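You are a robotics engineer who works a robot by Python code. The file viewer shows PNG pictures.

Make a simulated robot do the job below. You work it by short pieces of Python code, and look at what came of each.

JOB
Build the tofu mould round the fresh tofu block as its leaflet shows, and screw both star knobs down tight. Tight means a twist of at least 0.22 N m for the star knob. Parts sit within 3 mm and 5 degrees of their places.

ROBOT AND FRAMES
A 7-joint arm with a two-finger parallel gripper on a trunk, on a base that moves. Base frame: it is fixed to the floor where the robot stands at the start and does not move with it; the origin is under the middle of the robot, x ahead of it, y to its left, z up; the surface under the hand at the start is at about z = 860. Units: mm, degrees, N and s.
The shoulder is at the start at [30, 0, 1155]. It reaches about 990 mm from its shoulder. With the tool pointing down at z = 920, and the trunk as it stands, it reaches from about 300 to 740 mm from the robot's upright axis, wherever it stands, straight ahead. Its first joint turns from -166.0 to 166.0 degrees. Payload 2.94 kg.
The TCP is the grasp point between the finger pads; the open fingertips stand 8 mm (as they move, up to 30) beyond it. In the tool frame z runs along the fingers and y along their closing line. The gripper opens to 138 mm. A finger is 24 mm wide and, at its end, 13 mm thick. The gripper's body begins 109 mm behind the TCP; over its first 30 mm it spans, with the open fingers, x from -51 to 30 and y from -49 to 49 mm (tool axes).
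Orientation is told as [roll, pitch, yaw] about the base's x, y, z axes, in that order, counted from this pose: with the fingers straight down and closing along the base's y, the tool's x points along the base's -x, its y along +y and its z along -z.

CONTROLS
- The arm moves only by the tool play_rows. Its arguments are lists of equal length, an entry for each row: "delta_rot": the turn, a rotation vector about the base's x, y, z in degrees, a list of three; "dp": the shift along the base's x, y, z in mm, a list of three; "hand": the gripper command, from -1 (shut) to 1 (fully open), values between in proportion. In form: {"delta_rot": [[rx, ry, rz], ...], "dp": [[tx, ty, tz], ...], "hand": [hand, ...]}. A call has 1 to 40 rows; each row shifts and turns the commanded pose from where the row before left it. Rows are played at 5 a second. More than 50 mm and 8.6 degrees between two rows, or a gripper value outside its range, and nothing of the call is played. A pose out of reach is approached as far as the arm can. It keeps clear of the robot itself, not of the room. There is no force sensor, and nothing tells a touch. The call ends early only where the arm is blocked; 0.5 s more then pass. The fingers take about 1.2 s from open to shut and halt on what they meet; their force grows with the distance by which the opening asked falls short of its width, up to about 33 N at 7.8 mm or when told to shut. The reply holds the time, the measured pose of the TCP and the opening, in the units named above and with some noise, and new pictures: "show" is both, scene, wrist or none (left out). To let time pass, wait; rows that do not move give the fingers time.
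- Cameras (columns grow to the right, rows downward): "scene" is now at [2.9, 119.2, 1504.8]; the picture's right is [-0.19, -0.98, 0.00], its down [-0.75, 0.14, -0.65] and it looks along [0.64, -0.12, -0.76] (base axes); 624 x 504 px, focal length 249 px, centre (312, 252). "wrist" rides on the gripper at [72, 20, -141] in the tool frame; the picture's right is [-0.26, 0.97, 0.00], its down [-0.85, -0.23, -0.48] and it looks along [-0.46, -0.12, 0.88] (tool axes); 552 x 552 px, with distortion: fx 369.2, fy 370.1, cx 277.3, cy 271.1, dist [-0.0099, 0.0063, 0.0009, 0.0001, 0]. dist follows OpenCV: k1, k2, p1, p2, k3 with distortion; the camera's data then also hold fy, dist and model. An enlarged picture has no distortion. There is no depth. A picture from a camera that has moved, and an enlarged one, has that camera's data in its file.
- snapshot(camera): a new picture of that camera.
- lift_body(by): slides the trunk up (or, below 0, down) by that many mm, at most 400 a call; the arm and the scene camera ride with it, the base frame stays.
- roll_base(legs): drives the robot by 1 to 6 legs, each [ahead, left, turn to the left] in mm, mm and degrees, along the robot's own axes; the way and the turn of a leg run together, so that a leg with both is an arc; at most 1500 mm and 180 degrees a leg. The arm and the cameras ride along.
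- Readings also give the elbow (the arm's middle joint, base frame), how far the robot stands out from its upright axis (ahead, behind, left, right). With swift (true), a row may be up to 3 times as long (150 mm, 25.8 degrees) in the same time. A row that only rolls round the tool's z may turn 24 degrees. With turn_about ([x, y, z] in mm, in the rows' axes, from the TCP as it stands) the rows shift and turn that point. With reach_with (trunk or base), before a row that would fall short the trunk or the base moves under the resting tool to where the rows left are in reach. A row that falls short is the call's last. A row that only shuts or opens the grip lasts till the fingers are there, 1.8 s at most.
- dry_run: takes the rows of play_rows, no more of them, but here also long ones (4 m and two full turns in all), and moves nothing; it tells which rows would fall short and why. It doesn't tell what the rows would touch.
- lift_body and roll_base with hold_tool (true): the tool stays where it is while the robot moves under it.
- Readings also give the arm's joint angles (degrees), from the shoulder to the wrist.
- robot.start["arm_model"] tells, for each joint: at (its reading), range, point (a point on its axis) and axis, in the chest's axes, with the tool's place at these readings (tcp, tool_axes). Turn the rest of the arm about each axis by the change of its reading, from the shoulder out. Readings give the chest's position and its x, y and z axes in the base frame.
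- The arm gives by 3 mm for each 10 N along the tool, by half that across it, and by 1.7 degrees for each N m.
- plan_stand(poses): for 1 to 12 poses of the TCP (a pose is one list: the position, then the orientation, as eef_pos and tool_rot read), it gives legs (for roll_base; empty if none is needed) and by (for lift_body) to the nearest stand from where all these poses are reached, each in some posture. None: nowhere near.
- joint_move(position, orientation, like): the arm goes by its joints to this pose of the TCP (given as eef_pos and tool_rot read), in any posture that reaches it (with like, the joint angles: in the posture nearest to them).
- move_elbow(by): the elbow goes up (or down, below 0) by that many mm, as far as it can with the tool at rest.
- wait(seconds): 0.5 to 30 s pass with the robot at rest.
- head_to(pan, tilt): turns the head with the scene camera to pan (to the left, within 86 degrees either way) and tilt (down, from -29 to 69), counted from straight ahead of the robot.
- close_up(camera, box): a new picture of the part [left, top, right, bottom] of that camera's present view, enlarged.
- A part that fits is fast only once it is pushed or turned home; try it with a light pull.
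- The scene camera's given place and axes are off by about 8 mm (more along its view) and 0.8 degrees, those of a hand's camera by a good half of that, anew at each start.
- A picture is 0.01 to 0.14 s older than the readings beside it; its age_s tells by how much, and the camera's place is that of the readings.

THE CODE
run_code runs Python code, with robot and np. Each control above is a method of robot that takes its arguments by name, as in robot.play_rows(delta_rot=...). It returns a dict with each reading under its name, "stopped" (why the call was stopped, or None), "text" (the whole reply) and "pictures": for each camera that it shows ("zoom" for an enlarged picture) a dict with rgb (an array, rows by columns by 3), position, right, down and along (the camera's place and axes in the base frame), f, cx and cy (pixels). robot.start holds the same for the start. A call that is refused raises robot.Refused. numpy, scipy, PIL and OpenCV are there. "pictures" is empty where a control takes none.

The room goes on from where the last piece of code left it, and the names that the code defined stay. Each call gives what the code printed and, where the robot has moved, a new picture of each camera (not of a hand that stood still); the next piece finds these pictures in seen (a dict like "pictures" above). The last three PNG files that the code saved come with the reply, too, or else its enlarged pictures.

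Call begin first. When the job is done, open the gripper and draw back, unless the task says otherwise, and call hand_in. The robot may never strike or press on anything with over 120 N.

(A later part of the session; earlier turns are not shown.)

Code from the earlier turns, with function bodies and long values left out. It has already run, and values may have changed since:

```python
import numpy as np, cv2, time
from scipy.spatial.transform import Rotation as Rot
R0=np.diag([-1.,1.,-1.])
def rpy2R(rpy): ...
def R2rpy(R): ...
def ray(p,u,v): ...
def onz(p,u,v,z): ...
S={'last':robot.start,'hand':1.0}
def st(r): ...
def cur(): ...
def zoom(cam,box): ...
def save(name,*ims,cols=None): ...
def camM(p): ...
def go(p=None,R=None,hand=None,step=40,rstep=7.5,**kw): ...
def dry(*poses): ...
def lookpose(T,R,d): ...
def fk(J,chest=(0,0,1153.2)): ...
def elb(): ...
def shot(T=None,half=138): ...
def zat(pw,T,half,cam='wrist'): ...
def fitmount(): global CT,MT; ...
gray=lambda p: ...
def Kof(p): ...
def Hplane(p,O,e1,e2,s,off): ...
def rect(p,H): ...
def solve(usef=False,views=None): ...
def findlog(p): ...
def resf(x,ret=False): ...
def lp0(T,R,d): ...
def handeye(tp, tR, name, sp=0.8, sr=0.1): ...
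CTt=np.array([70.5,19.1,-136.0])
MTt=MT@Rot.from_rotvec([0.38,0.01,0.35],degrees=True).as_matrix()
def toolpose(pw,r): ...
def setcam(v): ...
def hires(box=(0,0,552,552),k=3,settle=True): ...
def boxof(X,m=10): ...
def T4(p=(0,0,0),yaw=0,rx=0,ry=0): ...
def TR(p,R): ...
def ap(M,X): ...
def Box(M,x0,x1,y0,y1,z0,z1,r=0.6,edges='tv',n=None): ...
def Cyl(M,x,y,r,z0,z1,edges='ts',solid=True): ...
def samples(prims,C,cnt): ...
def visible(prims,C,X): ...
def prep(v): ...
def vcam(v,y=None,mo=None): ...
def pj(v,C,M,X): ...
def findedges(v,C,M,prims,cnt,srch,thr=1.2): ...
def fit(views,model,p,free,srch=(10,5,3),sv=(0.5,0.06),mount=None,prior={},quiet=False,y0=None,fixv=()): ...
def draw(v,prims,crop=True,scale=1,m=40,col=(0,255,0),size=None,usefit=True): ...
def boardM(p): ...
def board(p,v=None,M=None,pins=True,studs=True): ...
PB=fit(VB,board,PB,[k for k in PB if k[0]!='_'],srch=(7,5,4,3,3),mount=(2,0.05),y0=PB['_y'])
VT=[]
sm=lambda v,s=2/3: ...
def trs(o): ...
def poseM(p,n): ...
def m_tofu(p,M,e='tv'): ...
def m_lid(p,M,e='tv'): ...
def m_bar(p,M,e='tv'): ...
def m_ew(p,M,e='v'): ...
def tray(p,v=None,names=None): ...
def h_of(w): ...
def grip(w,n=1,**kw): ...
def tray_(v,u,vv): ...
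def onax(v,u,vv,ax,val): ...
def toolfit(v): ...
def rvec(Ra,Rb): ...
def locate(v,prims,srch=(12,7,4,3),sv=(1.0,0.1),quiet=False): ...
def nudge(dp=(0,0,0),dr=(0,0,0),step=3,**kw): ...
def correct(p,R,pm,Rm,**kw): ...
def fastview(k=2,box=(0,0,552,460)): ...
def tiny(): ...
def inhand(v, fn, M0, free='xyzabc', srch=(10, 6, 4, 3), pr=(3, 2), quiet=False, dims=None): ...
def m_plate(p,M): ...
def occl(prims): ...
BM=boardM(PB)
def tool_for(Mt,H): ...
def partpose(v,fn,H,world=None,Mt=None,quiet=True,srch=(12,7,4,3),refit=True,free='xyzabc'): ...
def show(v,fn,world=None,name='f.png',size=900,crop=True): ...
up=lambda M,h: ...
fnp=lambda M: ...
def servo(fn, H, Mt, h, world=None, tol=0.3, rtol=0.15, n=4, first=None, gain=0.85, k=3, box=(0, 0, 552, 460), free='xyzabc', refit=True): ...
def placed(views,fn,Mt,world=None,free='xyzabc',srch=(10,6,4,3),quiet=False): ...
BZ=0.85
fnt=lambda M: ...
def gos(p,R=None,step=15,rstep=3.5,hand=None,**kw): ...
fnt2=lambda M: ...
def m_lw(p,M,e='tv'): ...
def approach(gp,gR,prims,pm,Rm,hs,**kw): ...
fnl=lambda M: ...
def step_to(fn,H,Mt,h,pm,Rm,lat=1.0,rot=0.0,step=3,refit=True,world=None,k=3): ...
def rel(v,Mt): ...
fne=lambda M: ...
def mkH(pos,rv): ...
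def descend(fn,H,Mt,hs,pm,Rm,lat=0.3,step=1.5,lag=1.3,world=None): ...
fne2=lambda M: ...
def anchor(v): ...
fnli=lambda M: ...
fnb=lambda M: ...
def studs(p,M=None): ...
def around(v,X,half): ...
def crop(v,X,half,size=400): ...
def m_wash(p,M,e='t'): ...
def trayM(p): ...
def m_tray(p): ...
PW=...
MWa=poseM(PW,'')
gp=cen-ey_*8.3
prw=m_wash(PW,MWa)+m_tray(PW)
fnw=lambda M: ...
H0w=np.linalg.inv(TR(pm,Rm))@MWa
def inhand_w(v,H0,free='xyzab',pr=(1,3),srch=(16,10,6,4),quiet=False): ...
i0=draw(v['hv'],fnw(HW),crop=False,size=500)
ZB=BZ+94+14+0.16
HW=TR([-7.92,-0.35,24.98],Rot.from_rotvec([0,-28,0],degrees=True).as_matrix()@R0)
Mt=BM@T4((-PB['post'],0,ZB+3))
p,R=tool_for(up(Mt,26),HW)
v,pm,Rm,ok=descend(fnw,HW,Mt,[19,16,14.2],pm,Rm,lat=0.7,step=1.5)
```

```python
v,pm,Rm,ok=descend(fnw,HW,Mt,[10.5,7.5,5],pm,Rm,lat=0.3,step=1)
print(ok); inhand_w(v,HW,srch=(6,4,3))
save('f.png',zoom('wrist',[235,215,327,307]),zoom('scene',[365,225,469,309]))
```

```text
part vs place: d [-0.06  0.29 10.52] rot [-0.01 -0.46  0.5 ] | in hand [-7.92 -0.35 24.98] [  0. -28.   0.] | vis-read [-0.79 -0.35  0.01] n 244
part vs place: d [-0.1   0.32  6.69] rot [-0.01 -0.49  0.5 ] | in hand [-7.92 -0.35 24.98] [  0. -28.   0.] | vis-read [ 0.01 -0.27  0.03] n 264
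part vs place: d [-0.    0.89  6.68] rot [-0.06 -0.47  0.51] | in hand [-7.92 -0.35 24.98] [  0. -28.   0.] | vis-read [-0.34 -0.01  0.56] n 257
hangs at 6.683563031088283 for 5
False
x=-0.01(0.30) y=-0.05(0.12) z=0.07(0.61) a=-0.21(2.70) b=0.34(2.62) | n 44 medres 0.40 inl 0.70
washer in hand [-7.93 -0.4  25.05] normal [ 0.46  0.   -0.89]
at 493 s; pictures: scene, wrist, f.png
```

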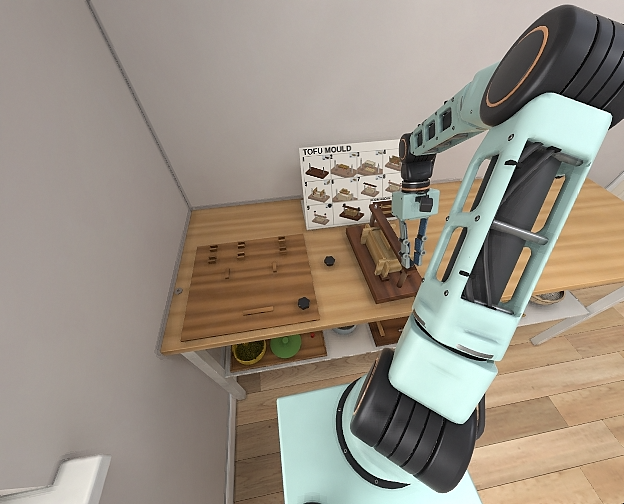

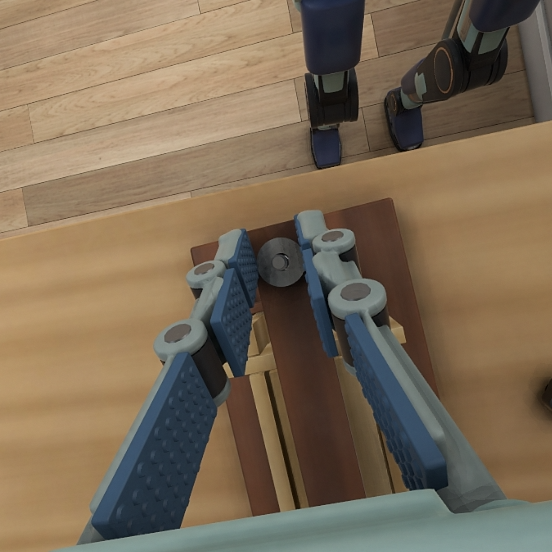

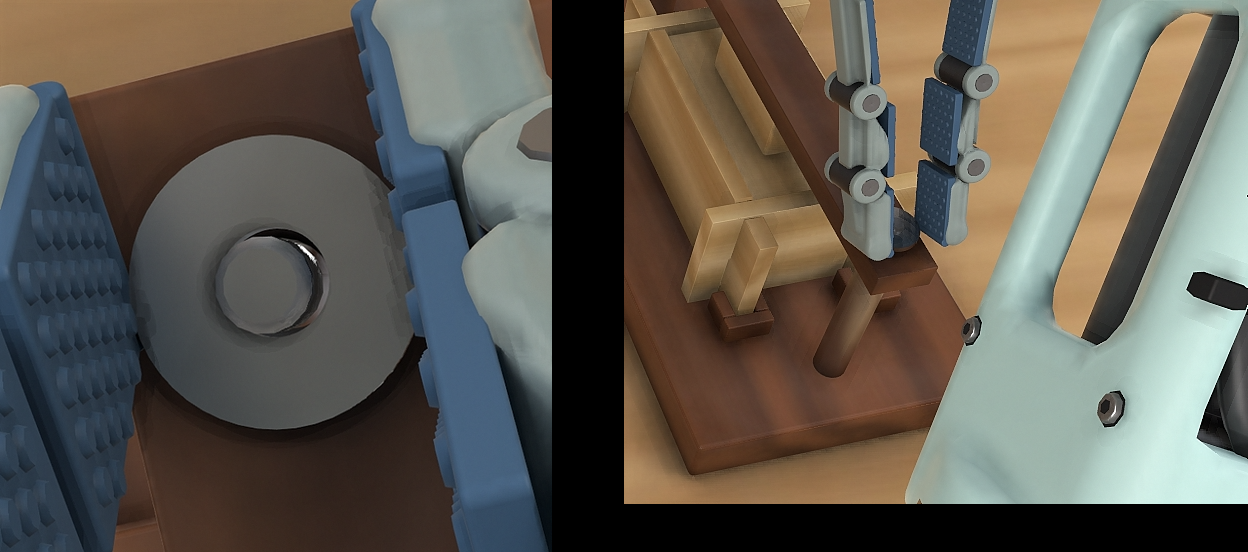

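```python
nudge([0,-0.7,0],step=1)
v=hires((0,0,552,460),3); pm,Rm,_=partpose(v,fnw,HW,Mt=Mt,refit=False); print(S['cmdp']-pm)
grip(34,n=3)
z1=zoom('wrist',[235,215,327,307])
nudge([0,0,25],step=4)
v=hires((0,0,552,460),3); anchor(v)
save('f.png',z1,zoom('scene',[365,225,469,309]))
```

```text
t 493.2 pos [376.1, -224.8, 1035.7] rot [0.0, 27.5, 2.3] w 24.1 err [0.33 1.13 0.32] [ 0.02 -0.5   0.5 ] J [41.2, 38.2, 22.3, 96.4, -24.6, 76.0, -10.4]
part vs place: d [0.01 0.88 6.67] rot [-0.02 -0.47  0.5 ] | in hand [-7.92 -0.35 24.98] [  0. -28.   0.] | vis-read [-0.28 -0.09  0.56] n 259
[-0.98 -0.98 -0.77]
t 494.7 pos [376.4, -226.8, 1035.0] rot [0.0, 27.9, 2.0] w 34.3 err [ 0.63 -0.87 -0.38] [ 0.  -0.1  0.2] J [41.2, 38.5, 22.2, 96.1, -24.5, 76.3, -10.3]
t 496.5 pos [376.0, -225.4, 1059.6] rot [0.0, 27.8, 2.0] w 34.3 err [ 0.23  0.53 -0.78] [ 0.01 -0.2   0.2 ] J [41.5, 36.0, 22.5, 95.5, -23.4, 78.9, -11.6]
at 497 s; pictures: scene, wrist, f.png
```

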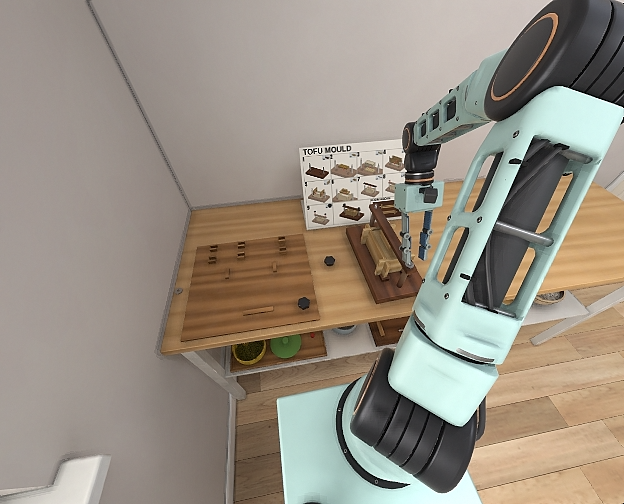

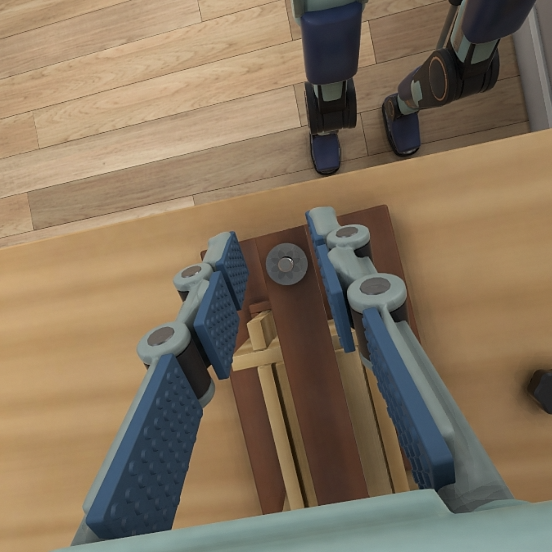

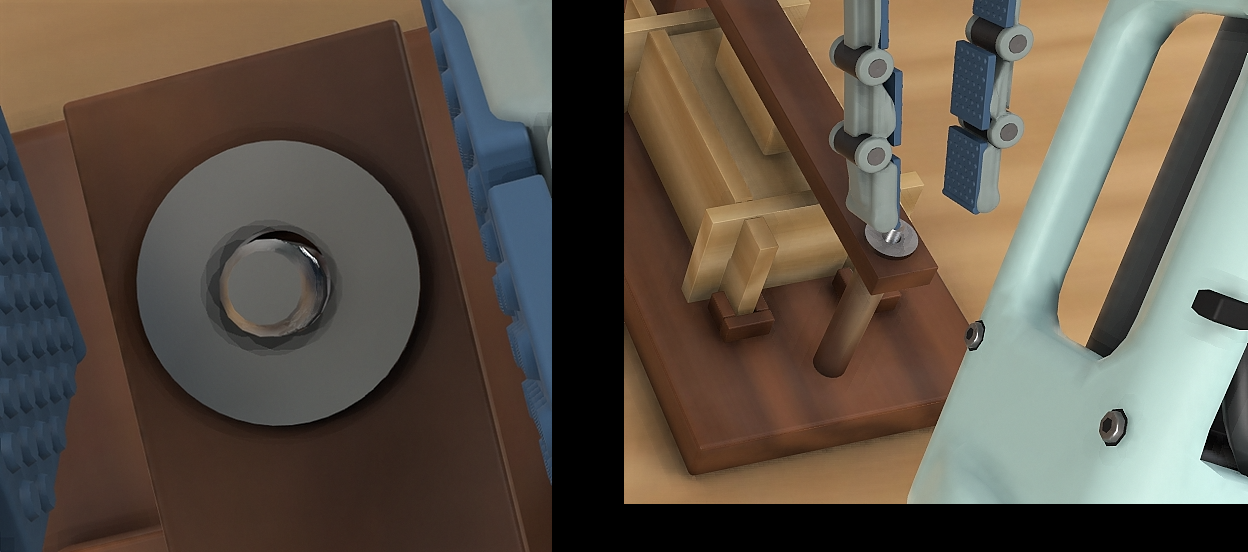

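```python
for uv in [(925,243),(1104,200),(925,270),(1104,226)]:
    print(onz(VT[6],uv[0]*1.5,uv[1]*1.5,0), onz(VT[6],uv[0]*1.5,uv[1]*1.5,80))
gos(S['cmdp']+[40,40,50],[0,10,10],step=20,rstep=5,quiet=True)
gos([480,0,1080],[0,0,60],step=30,rstep=6,quiet=True,hand=h_of(60))
gos([500,300,1000],[15,0,90],step=30,rstep=6); print(elb())
VX=[hires((0,0,552,490),3)]; anchor(VX[-1])
gos([505,410,950],[20,0,90],step=20,rstep=6); print(elb())
VX.append(hires((0,0,552,490),3)); anchor(VX[-1])
save('f.png',cv2.resize(VX[1]['rgb'],None,fx=2/3,fy=2/3,interpolation=cv2.INTER_AREA))
save('g.png',zoom('scene',[130,190,260,295]))
```

```text
[-66.89 493.71   0.  ] [-32.32 475.13  80.  ]
[-316.84  503.79    0.  ] [-264.97  484.51   80.  ]
[-65.47 532.21   0.  ] [-31.   510.97  80.  ]
[-319.37  540.13    0.  ] [-267.32  518.33   80.  ]
t 505.8 pos [502.4, 298.6, 999.3] rot [14.7, -0.1, 90.2] w 59.9 err [ 2.4 -1.4 -0.7] [ 0.1 -0.3  0.2] J [-4.9, 60.0, 45.7, 70.4, -30.6, 75.8, -41.7]
407
t 508.8 pos [505.3, 411.7, 951.0] rot [20.0, 0.3, 90.1] w 59.9 err [0.3 1.7 1. ] [-0.3 -0.   0.1] J [-25.7, 80.0, 43.0, 30.9, -29.4, 91.5, -44.9]
467
at 509 s; pictures: scene, wrist, f.png, g.png
```

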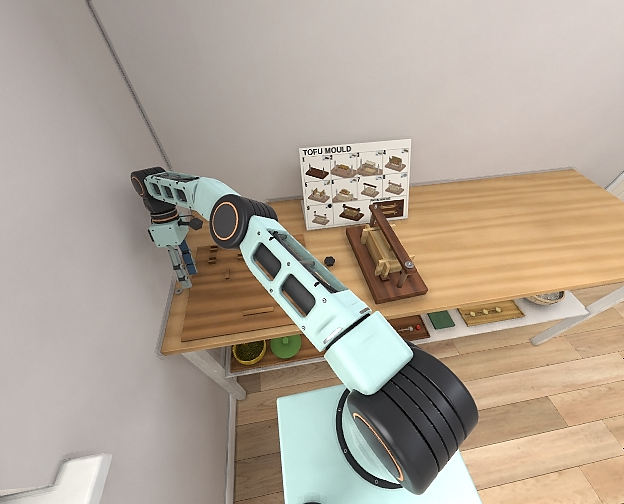

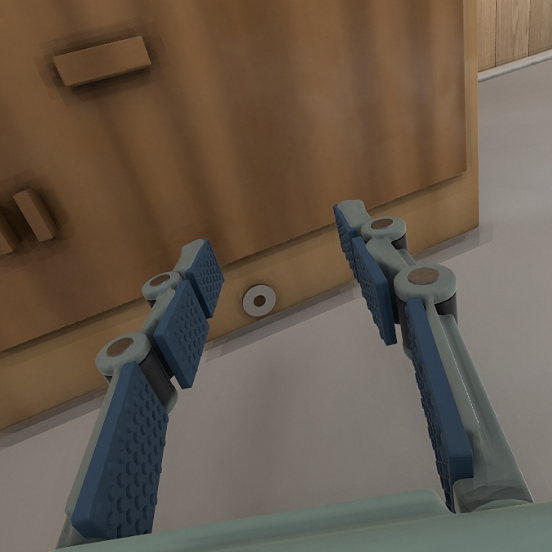

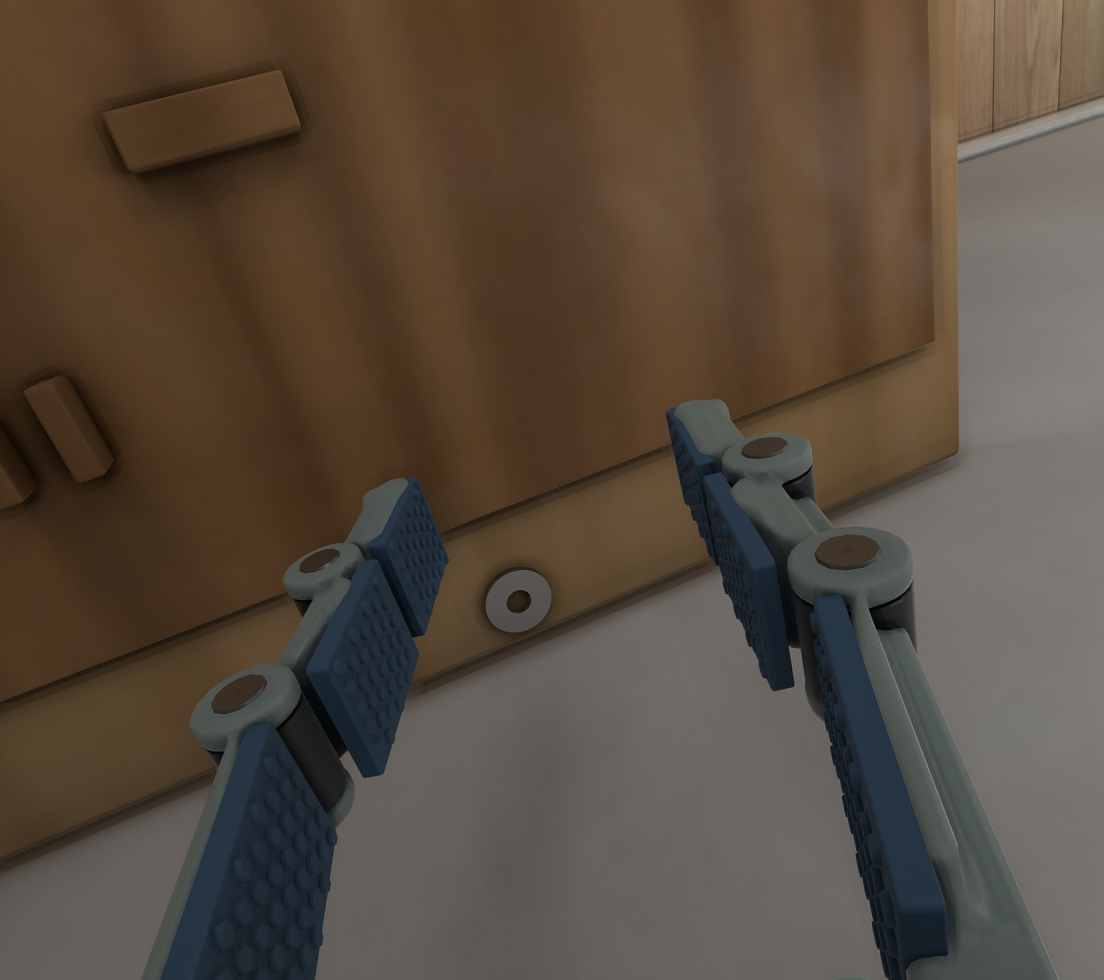

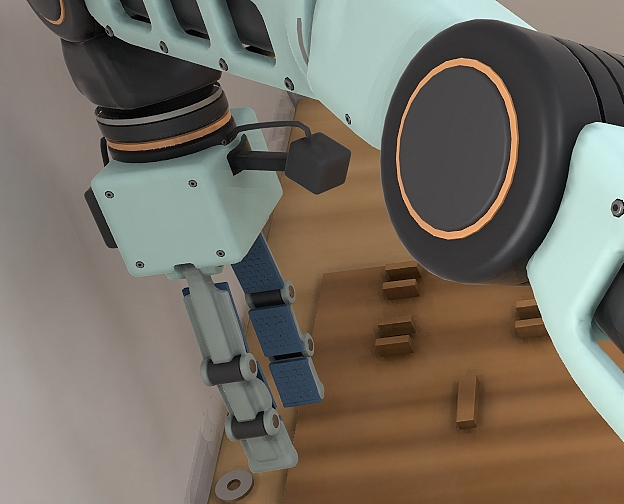

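```python
def m_table(p): return [Box(T4((p['tx'],p['ty'],p['tz']),p['ta']),-197,400,-900,0,-25,0,r=0.8,edges='t')]
P2=dict(PW); P2.update(x=504.6,y=472.,z=863.05,rx=0,ry=0,tx=504.,ty=488.3,tz=860.05,ta=-1.1)
V2=VX+[VT[2],VT[3],VT[6],VT[7]]
P2=fit(V2,lambda p,v:m_wash(p,poseM(p,''))+m_tray(p)+m_table(p),P2,['x','y','z','ty','ta'],srch=(10,6,4,3),prior=dict(z=0.5))
print(P2['_y'])
sc_=robot.snapshot(camera='scene')['pictures']['scene']
o,d=ray(sc_,309.8,270.2); X=o+d*(1009-o[2])/d[2]; print('body corner',X)
o,d=ray(sc_,300.5,261.2)
for z in (1009,1019,1029,1039): print(o+d*(z-o[2])/d[2]-X+[390,53,1009])
# wall/floor line in two far-apart views
for vv,pts_ in [(VX[1],[(960*1.5,146*1.5),(1100*1.5,101*1.5)]),(VX[1],[(960*1.5,163*1.5),(1100*1.5,118*1.5)])]:
    for uv in pts_: print(onz(vv,*uv,0),onz(vv,*uv,80),onz(vv,*uv,100))
prw2=m_wash(P2,poseM(P2,''))+m_tray(P2)+m_table(P2)
save('f.png',draw(VX[1],prw2,crop=around(VX[1],[504.6,472,862],200),size=500),zoom('scene',[130,100,260,230]))
```

```text
x=504.28(0.14) y=469.64(0.17) z=863.25(0.24) ty=486.61(0.08) ta=-1.10(0.03) | n 756 medres 0.25 inl 0.91
[[-0.2  -0.11  0.31  0.03  0.01  0.03]
 [ 0.24 -1.36 -0.52 -0.08 -0.01 -0.02]
 [-0.25 -1.16 -0.47 -0.1   0.02  0.02]
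 [ 0.03 -0.95 -0.72 -0.04  0.02  0.  ]
 [ 0.01 -0.27 -0.45 -0.04 -0.   -0.  ]
 [-0.35 -0.02 -0.35 -0.01  0.07 -0.03]]
body corner [ 411.65   47.63 1009.  ]
[ 426.68   73.52 1009.  ]
[ 418.76   74.43 1019.  ]
[ 410.83   75.34 1029.  ]
[ 402.91   76.25 1039.  ]
[-560.06  510.29    0.  ] [-479.48  497.85   80.  ] [-459.34  494.74  100.  ]
[-864.63  516.51    0.  ] [-761.6   503.62   80.  ] [-735.85  500.39  100.  ]
[-559.43  536.24    0.  ] [-478.9   521.89   80.  ] [-458.76  518.3   100.  ]
[-866.97  543.8     0.  ] [-763.77  528.9    80.  ] [-737.97  525.17  100.  ]
at 509 s; pictures: f.png
```

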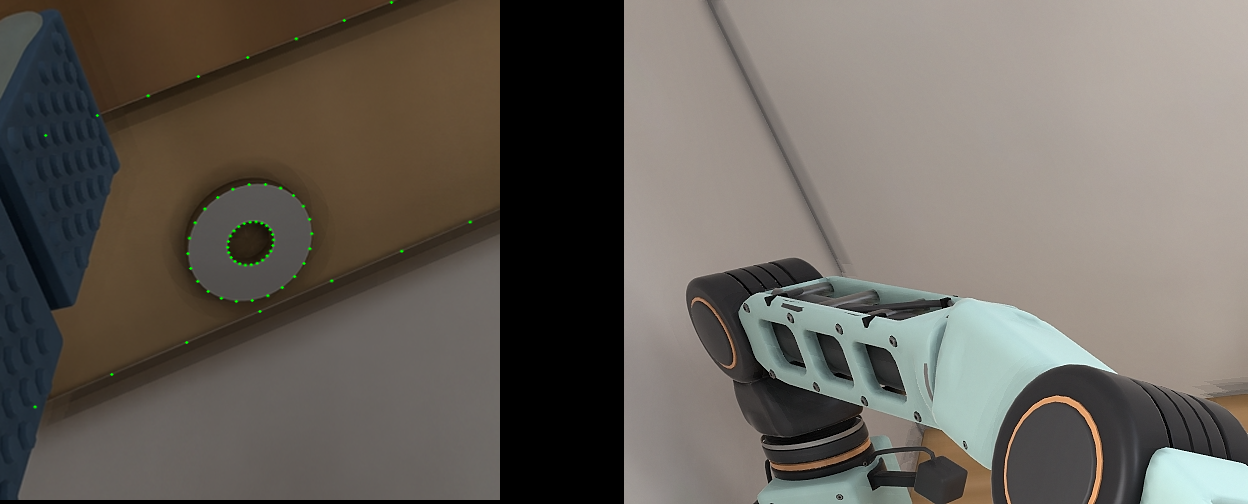

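```python
def m_tray(p): return [Box(trayM(p),0,361,0,p.get('eW',398),-6,0,r=0.6,edges='t')]
P2['eW']=398.
P2=fit(V2,lambda p,v:m_wash(p,poseM(p,''))+m_tray(p)+m_table(p),P2,['x','y','z','ty','ta','eW'],srch=(6,4,3),prior=dict(z=0.3))
print(P2['_y'].mean(0))
MW2a=poseM(P2,''); prw2=m_wash(P2,MW2a)+m_tray(P2)+m_table(P2)
gR=rpy2R([0,-15,88.9]); print(gR)
ey_=Rot.from_euler('z',-1.1,degrees=True).apply([0,1,0])
low=np.array([P2['x'],P2['y'],P2['z']-3.0])-4*ey_
gp=low-gR@[12,0,29.7]; print(gp,'box corner',gp+gR@[-51,0,-121],'tip corner',gp+gR@[-12,0,29.7])
gos([505,380,960],[0,0,88.9],step=15,rstep=4,quiet=True,hand=h_of(40))
gos(gp+[0,-45,50],gR,step=15,rstep=4); print(elb())
gos(gp+[0,-8,20],gR,step=8)
v=hires((0,0,552,460),3); pm,Rm=locate(v,prw2); print('off',pm-gp)
v,pm,Rm=approach(gp,gR,prw2,pm,Rm,[10])
save('f.png',draw(v,prw2,crop=around(v,MW2a[:3,3],250),size=504),zoom('scene',[125,205,255,310]))
```

```text
x=504.53(0.12) y=471.01(0.25) z=863.00(0.21) ty=487.20(0.22) ta=-1.15(0.03) eW=399.25(0.20) | n 755 medres 0.25 inl 0.90
[ 0.06 -0.03 -0.09  0.    0.01 -0.01]
[[-0.02 -1.    0.  ]
 [-0.97  0.02  0.26]
 [-0.26  0.   -0.97]]
[504.53 470.91 891.79] box corner [ 504.87  488.85 1021.87] tip corner [504.9  490.19 866.21]
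t 512.9 pos [504.9, 426.1, 940.7] rot [0.3, -15.3, 88.6] w 40.1 err [ 0.37  0.19 -1.09] [ 0.31  0.28 -0.22] J [-11.0, 61.8, 43.9, 78.6, -36.7, 44.6, -30.4]
405
t 515.1 pos [506.0, 462.9, 911.5] rot [0.3, -15.2, 88.7] w 40.1 err [ 1.47 -0.01 -0.29] [ 0.21  0.29 -0.12] J [-16.8, 67.2, 42.1, 71.0, -37.3, 45.1, -29.6]
 | n 89 medres 0.07 inl 0.89
vis tool [505.1  462.43 911.98] [  0.3  -15.3   88.69]  vis-read [ 0.03 -0.01  0.33] [ 0.01 -0.02  0.02]  vis-cmd [ 0.57 -0.48  0.19] [ 0.31  0.28 -0.13]
off [ 0.57 -8.48 20.19]
off [ 0.05  0.02 10.64] [ 0.14 -0.21 -0.14] vis-read [-0.54 -0.21 -0.58]
at 517 s; pictures: scene, wrist, f.png
```

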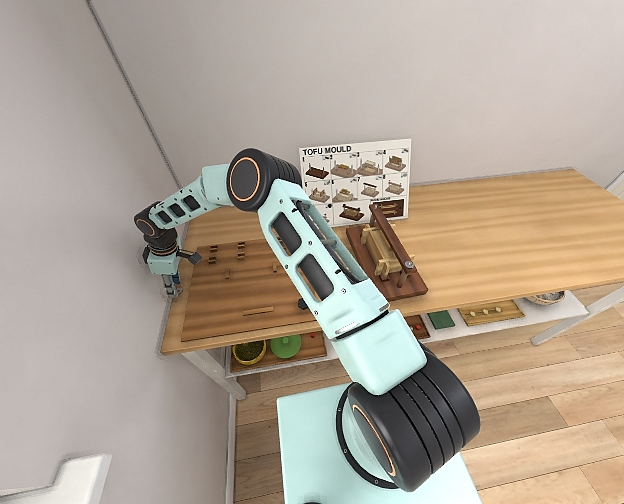

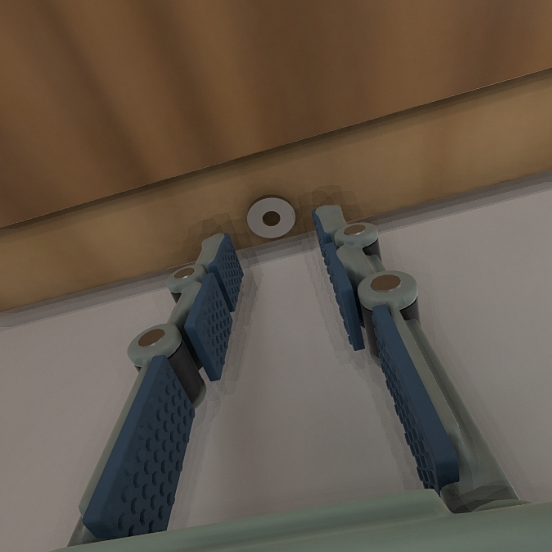

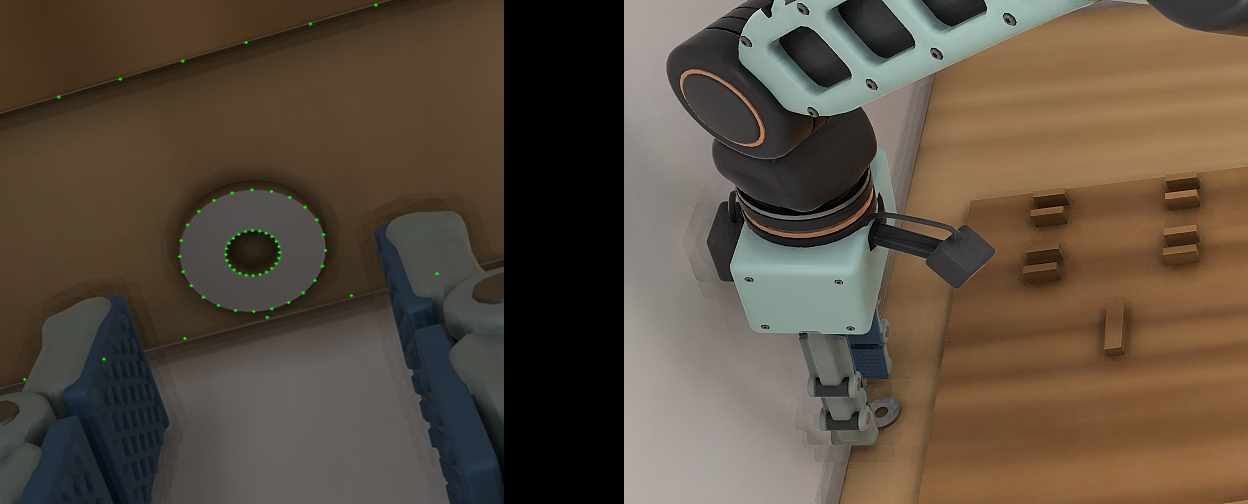

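```python
gpc=gp+gR@[0,0.4,0]
nudge([0,0,-7],step=2,hand=h_of(32),quiet=True)
for i in range(5):
    v=hires((0,0,552,400),3); pm,Rm=locate(v,prw2,quiet=True); print('off',pm-gpc,'cmd-meas',S['cmdp']-pm)
    if (pm-gpc)[2]<0.1 and i>0 and zprev-(pm-gpc)[2]<0.4: break
    zprev=(pm-gpc)[2]
    if i<4:
        d=-(pm-gpc)*0.5 if zprev>1.5 else np.zeros(3); d[2]=-1.2; nudge(d,step=0.6,quiet=True)
save('f.png',zoom('wrist',[215,175,335,295]),zoom('scene',[150,275,202,317]))
```

```text
off [-0.25 -0.96  2.51] cmd-meas [-0.32  1.45  0.3 ]
off [-0.    0.07  1.54] cmd-meas [-0.44  0.89  0.06]
off [0.05 0.23 0.39] cmd-meas [-0.49  0.7   0.02]
off [ 0.29  0.92 -0.01] cmd-meas [-0.73  0.01 -0.78]
off [ 0.28  0.91 -0.05] cmd-meas [-0.73  0.02 -1.94]
at 524 s; pictures: scene, wrist, f.png
```

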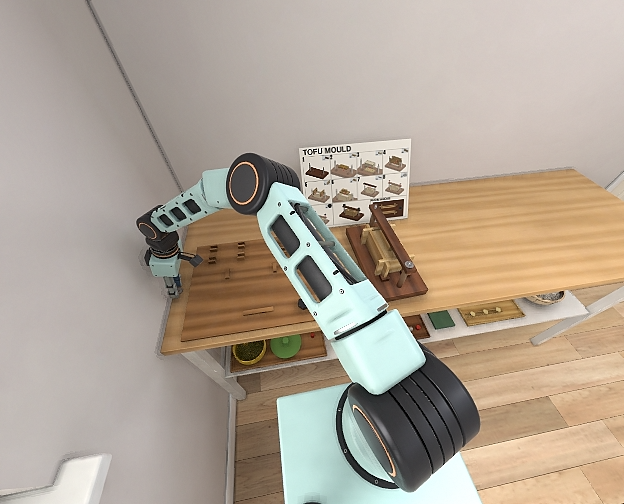

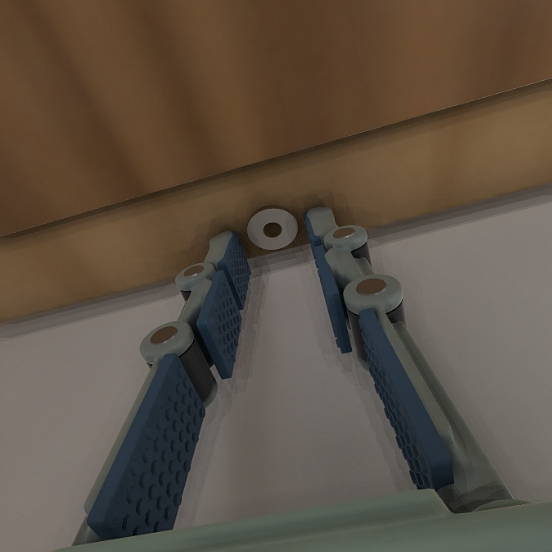

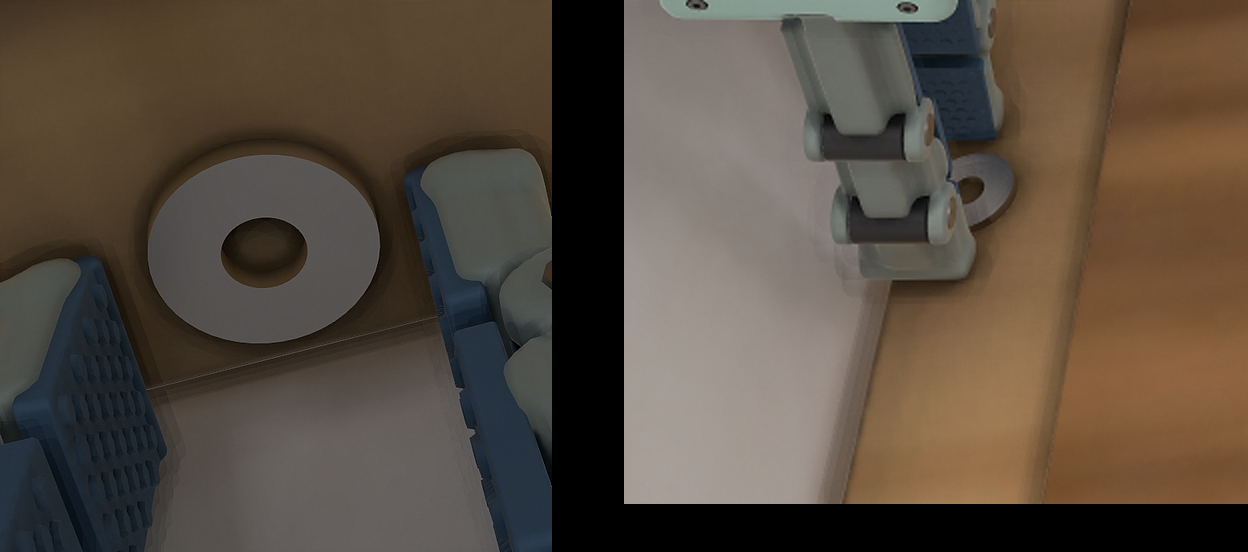

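```python
nudge([0,-0.3,0.9],step=1)
grip(27,n=2); grip(20,n=3)
v=hires((0,0,552,400),3); pm,Rm=locate(v,m_tray(P2)+m_table(P2)+m_wash(P2,MW2a),quiet=True); print('off',pm-gpc)
H0w=np.linalg.inv(TR(pm,Rm))@MW2a; print(H0w[:3,3],H0w[:3,2],v['w'])
v=hires((215,170,335,290),6); HW=inhand_w(v,H0w); i0=draw(v['hv'],fnw(HW),crop=False,size=500)
assert 23<v['w']<25
nudge([0,-2,4],step=1); nudge([0,-14,4],step=2)
v=hires((215,170,335,290),6); HW2=inhand_w(v,HW); print(v['w'])
save('f.png',i0,draw(v['hv'],fnw(HW2),crop=False,size=500))
```

```text
t 524.4 pos [504.5, 471.6, 892.5] rot [-0.1, -15.3, 88.8] w 32.0 err [0.81 0.05 1.8 ] [ 0.61  0.18 -0.26] J [-18.6, 69.4, 40.9, 69.3, -38.0, 43.7, -29.2]
t 525.2 pos [504.3, 471.3, 892.8] rot [0.1, -14.8, 88.7] w 27.3 err [ 0.61 -0.25  2.1 ] [ 0.11  0.38 -0.31] J [-18.9, 69.5, 40.7, 68.8, -37.9, 44.4, -29.1]
t 526.9 pos [504.8, 471.9, 893.2] rot [0.0, -14.9, 88.7] w 19.7 err [1.11 0.35 2.5 ] [ 0.21  0.28 -0.33] J [-18.8, 69.4, 40.8, 68.8, -37.9, 44.4, -29.2]
off [ 0.73  0.69 -0.41]
[ 7.87  0.31 27.28] [-0.26  0.   -0.97] 19.7
x=-0.40(0.28) y=0.22(0.09) z=0.11(0.73) a=-0.30(0.53) b=-0.69(0.65) | n 44 medres 0.32 inl 0.93
washer in hand [ 7.47  0.53 27.38] normal [-0.26  0.01 -0.97]
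Traceback (most recent call last):
  File "code76", line 7, in <module>
    assert 23<v['w']<25
           ^^^^^^^^^^^^
AssertionError
at 528 s; pictures: scene, wrist, 2906_zoom.png, 2907_zoom.png, 2908_zoom.png
```

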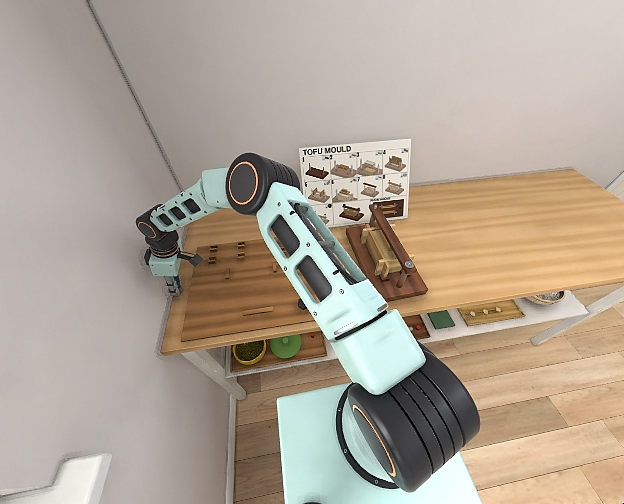

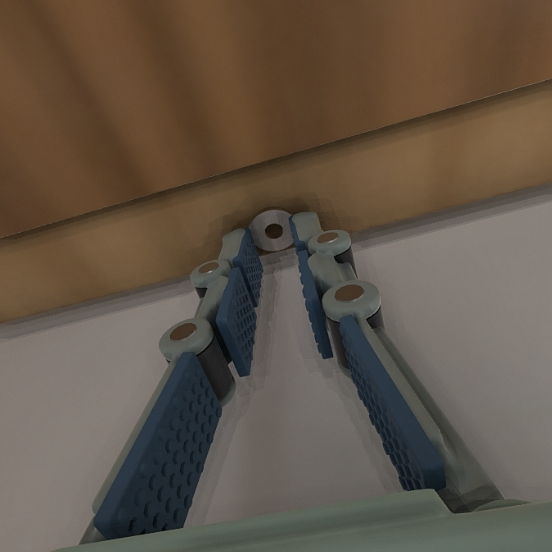

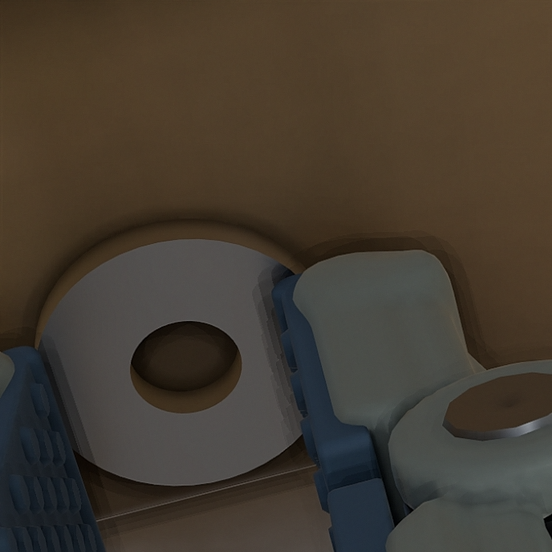

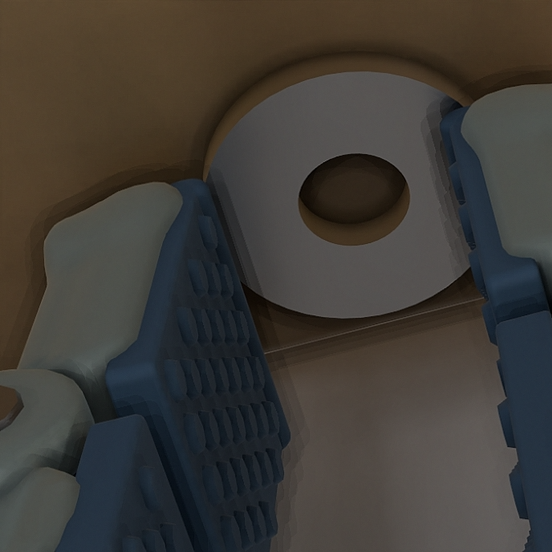

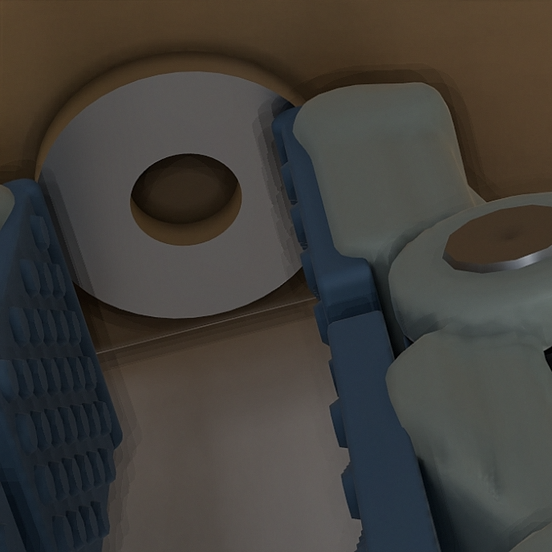

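```python
zs=zoom('scene',[158,278,197,309.5])
v=hires((0,0,552,400),3)
P3=dict(P2)
q=fit([v],lambda p,v:m_wash(p,poseM(p,''))+m_tray(p)+m_table(p),P3,['x','y'],srch=(8,5,3),sv=(1,.1)); pm,Rm=toolfit(v); print('off',pm-gpc,'read',v['tp']-gpc,'cmd',S['cmdp']-gpc,R2rpy(Rm))
vz=hires((225,195,317,287),6,settle=False)
im=np.uint8(np.clip(np.float32(vz['rgb'])*2.2,0,255))
save('f.png',cv2.resize(im,None,fx=1.5,fy=1.5,interpolation=cv2.INTER_CUBIC),np.uint8(np.clip(np.float32(zs['rgb'])*1.5,0,255)))
```

```text
x=503.94(1.04) y=471.46(0.10) | n 77 medres 0.17 inl 0.97
off [ 0.28  0.57 -0.1 ] read [0.3  0.47 1.76] cmd [-0.44  0.63 -1.09] [ -0.   -14.85  88.7 ]
at 528 s; pictures: scene, wrist, f.png
```

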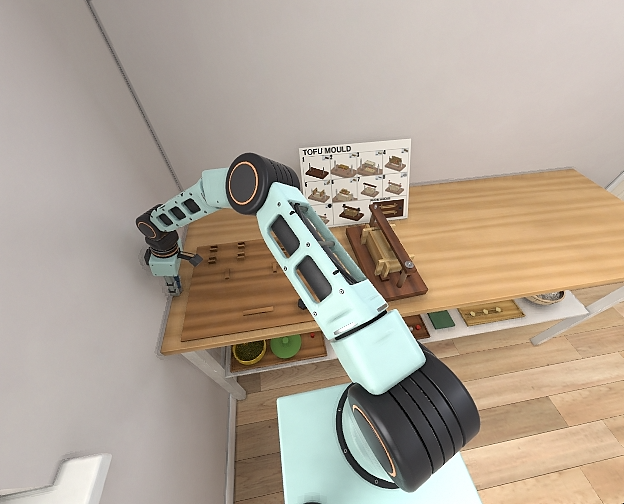

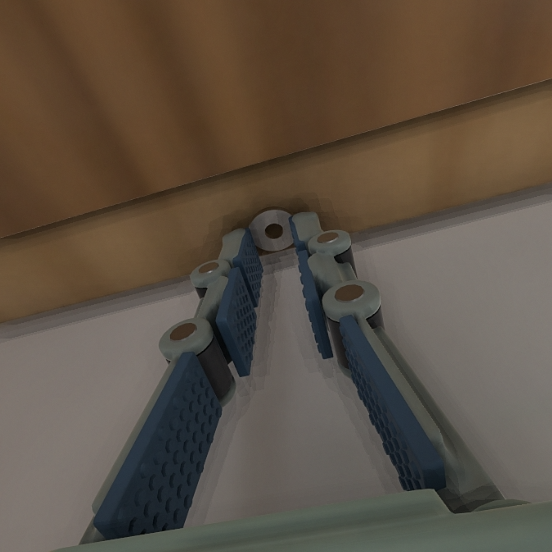

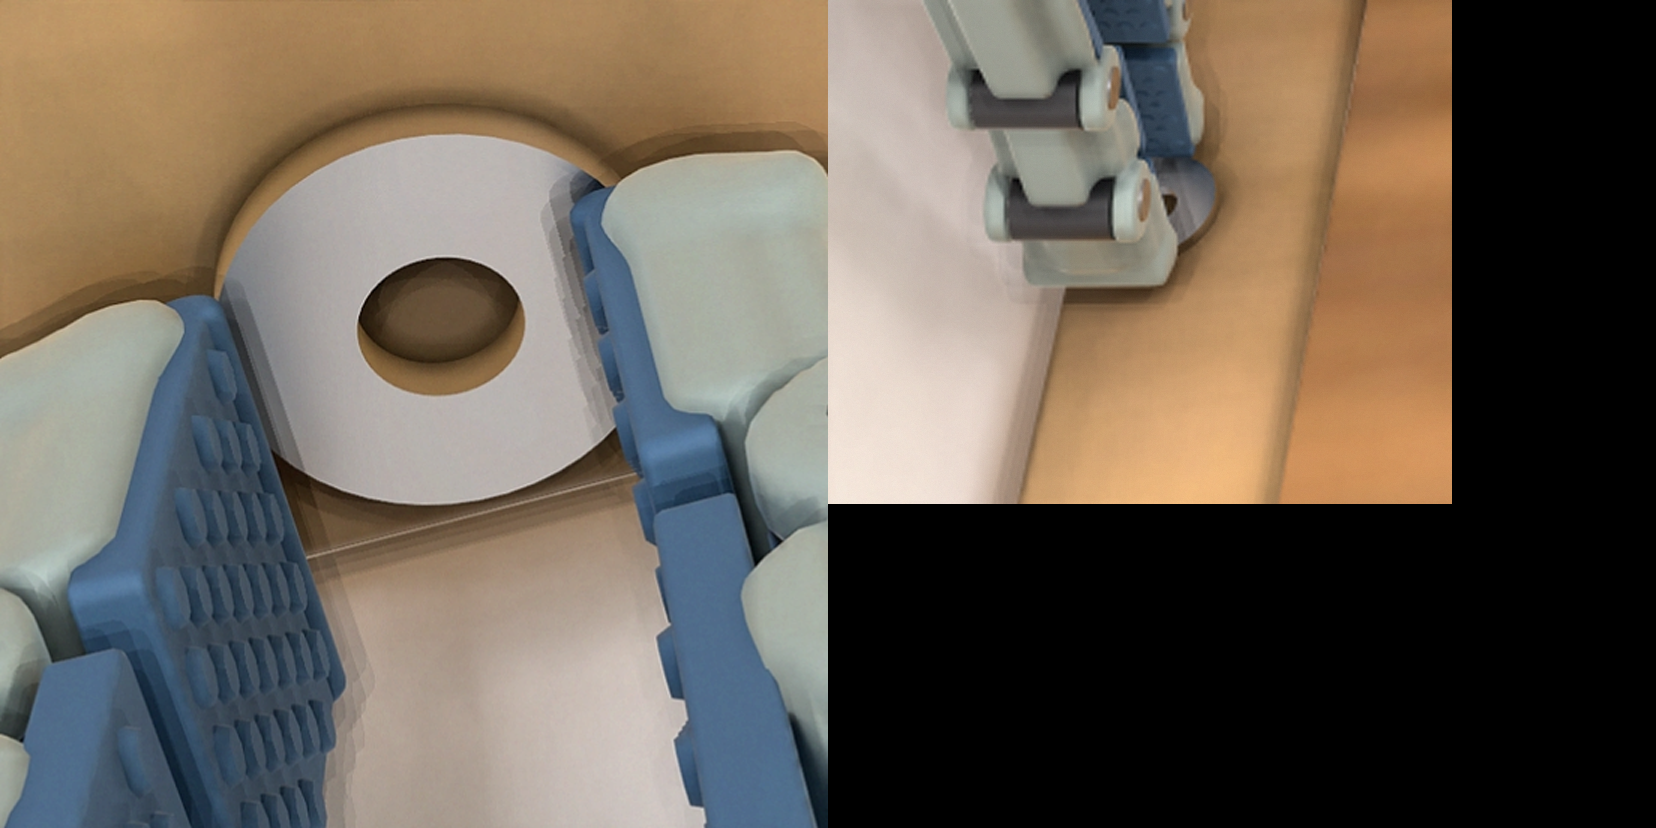

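```python
grip(15,n=3)
nudge([0,-6,0],step=0.6)
v=hires((0,0,552,400),3)
def wfit(v,P3,srch=(20,12,6,4,3),sv=(0.6,.1)):
    prep(v); 
    q=fit([v],lambda p,v:m_wash(p,poseM(p,''))+m_tray(p)+m_table(p),P3,['x','y'],srch=srch,sv=sv,prior=dict(x=3,y=5)); pm,Rm=toolfit(v); print('vis',pm,'read',v['tp'],'cmd',S['cmdp'],R2rpy(Rm)); return q,pm,Rm
bright=lambda im,g=2.0: np.uint8(np.clip(np.float32(im['rgb'] if isinstance(im,dict) else im)*g,0,255))
save('f.png',bright(zoom('wrist',[215,175,335,295])),bright(zoom('scene',[150,275,202,317]),1.4))
```

```text
t 529.1 pos [505.1, 471.7, 893.2] rot [0.0, -14.9, 88.7] w 14.5 err [1.41 0.15 2.5 ] [ 0.21  0.28 -0.33] J [-18.8, 69.4, 40.8, 68.9, -37.9, 44.3, -29.2]
t 531.3 pos [504.7, 467.1, 893.5] rot [-0.1, -15.3, 88.8] w 14.5 err [1.01 1.55 2.8 ] [ 0.61  0.18 -0.26] J [-18.1, 68.9, 40.7, 70.2, -37.9, 43.5, -29.1]
at 532 s; pictures: scene, wrist, f.png
```

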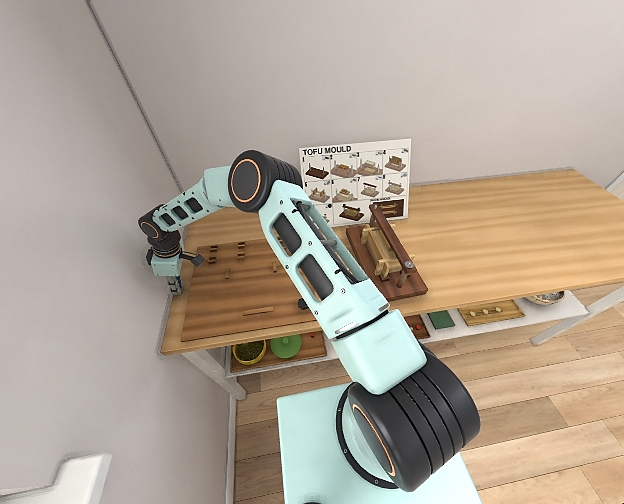

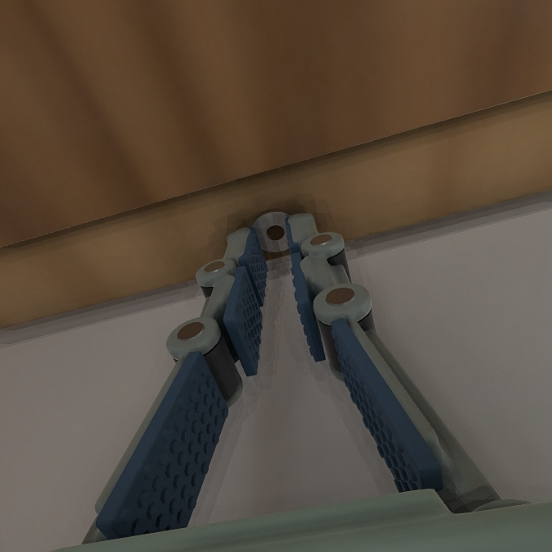

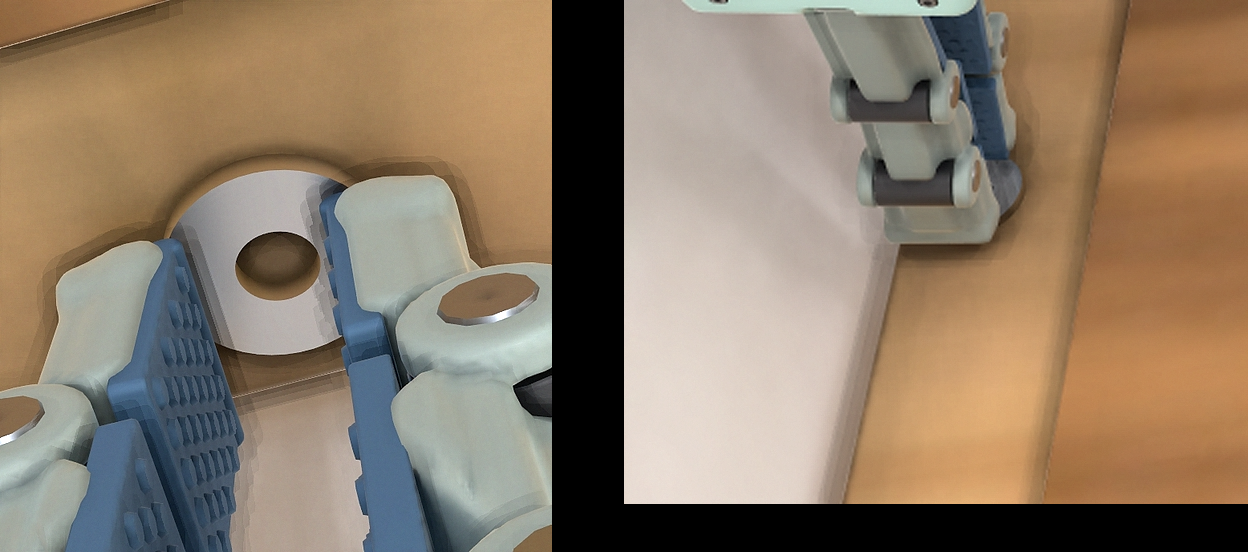

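```python
nudge([0,-9,0],step=0.7)
i0=bright(zoom('wrist',[215,175,335,295]))
nudge([0,-8,0],step=0.7)
i1=bright(zoom('wrist',[215,175,335,295]))
nudge([0,1.0,12],step=1.5)
grip(40,n=2)
v=hires((0,0,552,400),3)
P3=dict(P2); P3['y']=450.5;P3['x']=503.8
P3,pm,Rm=wfit(v,P3)
save('f.png',i0,i1,bright(draw(v,m_wash(P3,poseM(P3,''))+m_tray(P3)+m_table(P3),crop=around(v,[504,452,862],250),size=552)))
```

```text
t 534.5 pos [505.2, 457.7, 894.6] rot [0.1, -15.1, 88.6] w 14.9 err [1.51 1.15 3.9 ] [ 0.41  0.37 -0.41] J [-16.3, 68.8, 42.2, 71.8, -39.8, 43.4, -28.3]
t 537.0 pos [504.5, 449.5, 892.7] rot [0.0, -15.1, 88.7] w 14.5 err [0.81 0.95 2.  ] [ 0.41  0.28 -0.33] J [-15.2, 68.1, 42.1, 73.6, -39.8, 42.6, -28.4]
t 539.1 pos [504.2, 448.5, 902.6] rot [-0.1, -14.9, 88.7] w 14.8 err [ 0.51 -1.05 -0.1 ] [ 0.21  0.19 -0.36] J [-15.1, 67.0, 42.4, 73.9, -39.4, 43.4, -28.4]
t 540.1 pos [504.1, 448.4, 902.7] rot [0.0, -14.9, 88.7] w 40.0 err [ 0.41 -1.15  0.  ] [ 0.21  0.28 -0.33] J [-15.1, 67.0, 42.4, 74.0, -39.4, 43.4, -28.4]
x=503.29(0.67) y=450.34(0.09) | n 95 medres 0.09 inl 0.82
vis [503.8  448.42 902.61] read [503.77 447.99 902.56] cmd [503.69 449.55 902.7 ] [ -0.01 -14.89  88.7 ]
at 541 s; pictures: scene, wrist, f.png
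```

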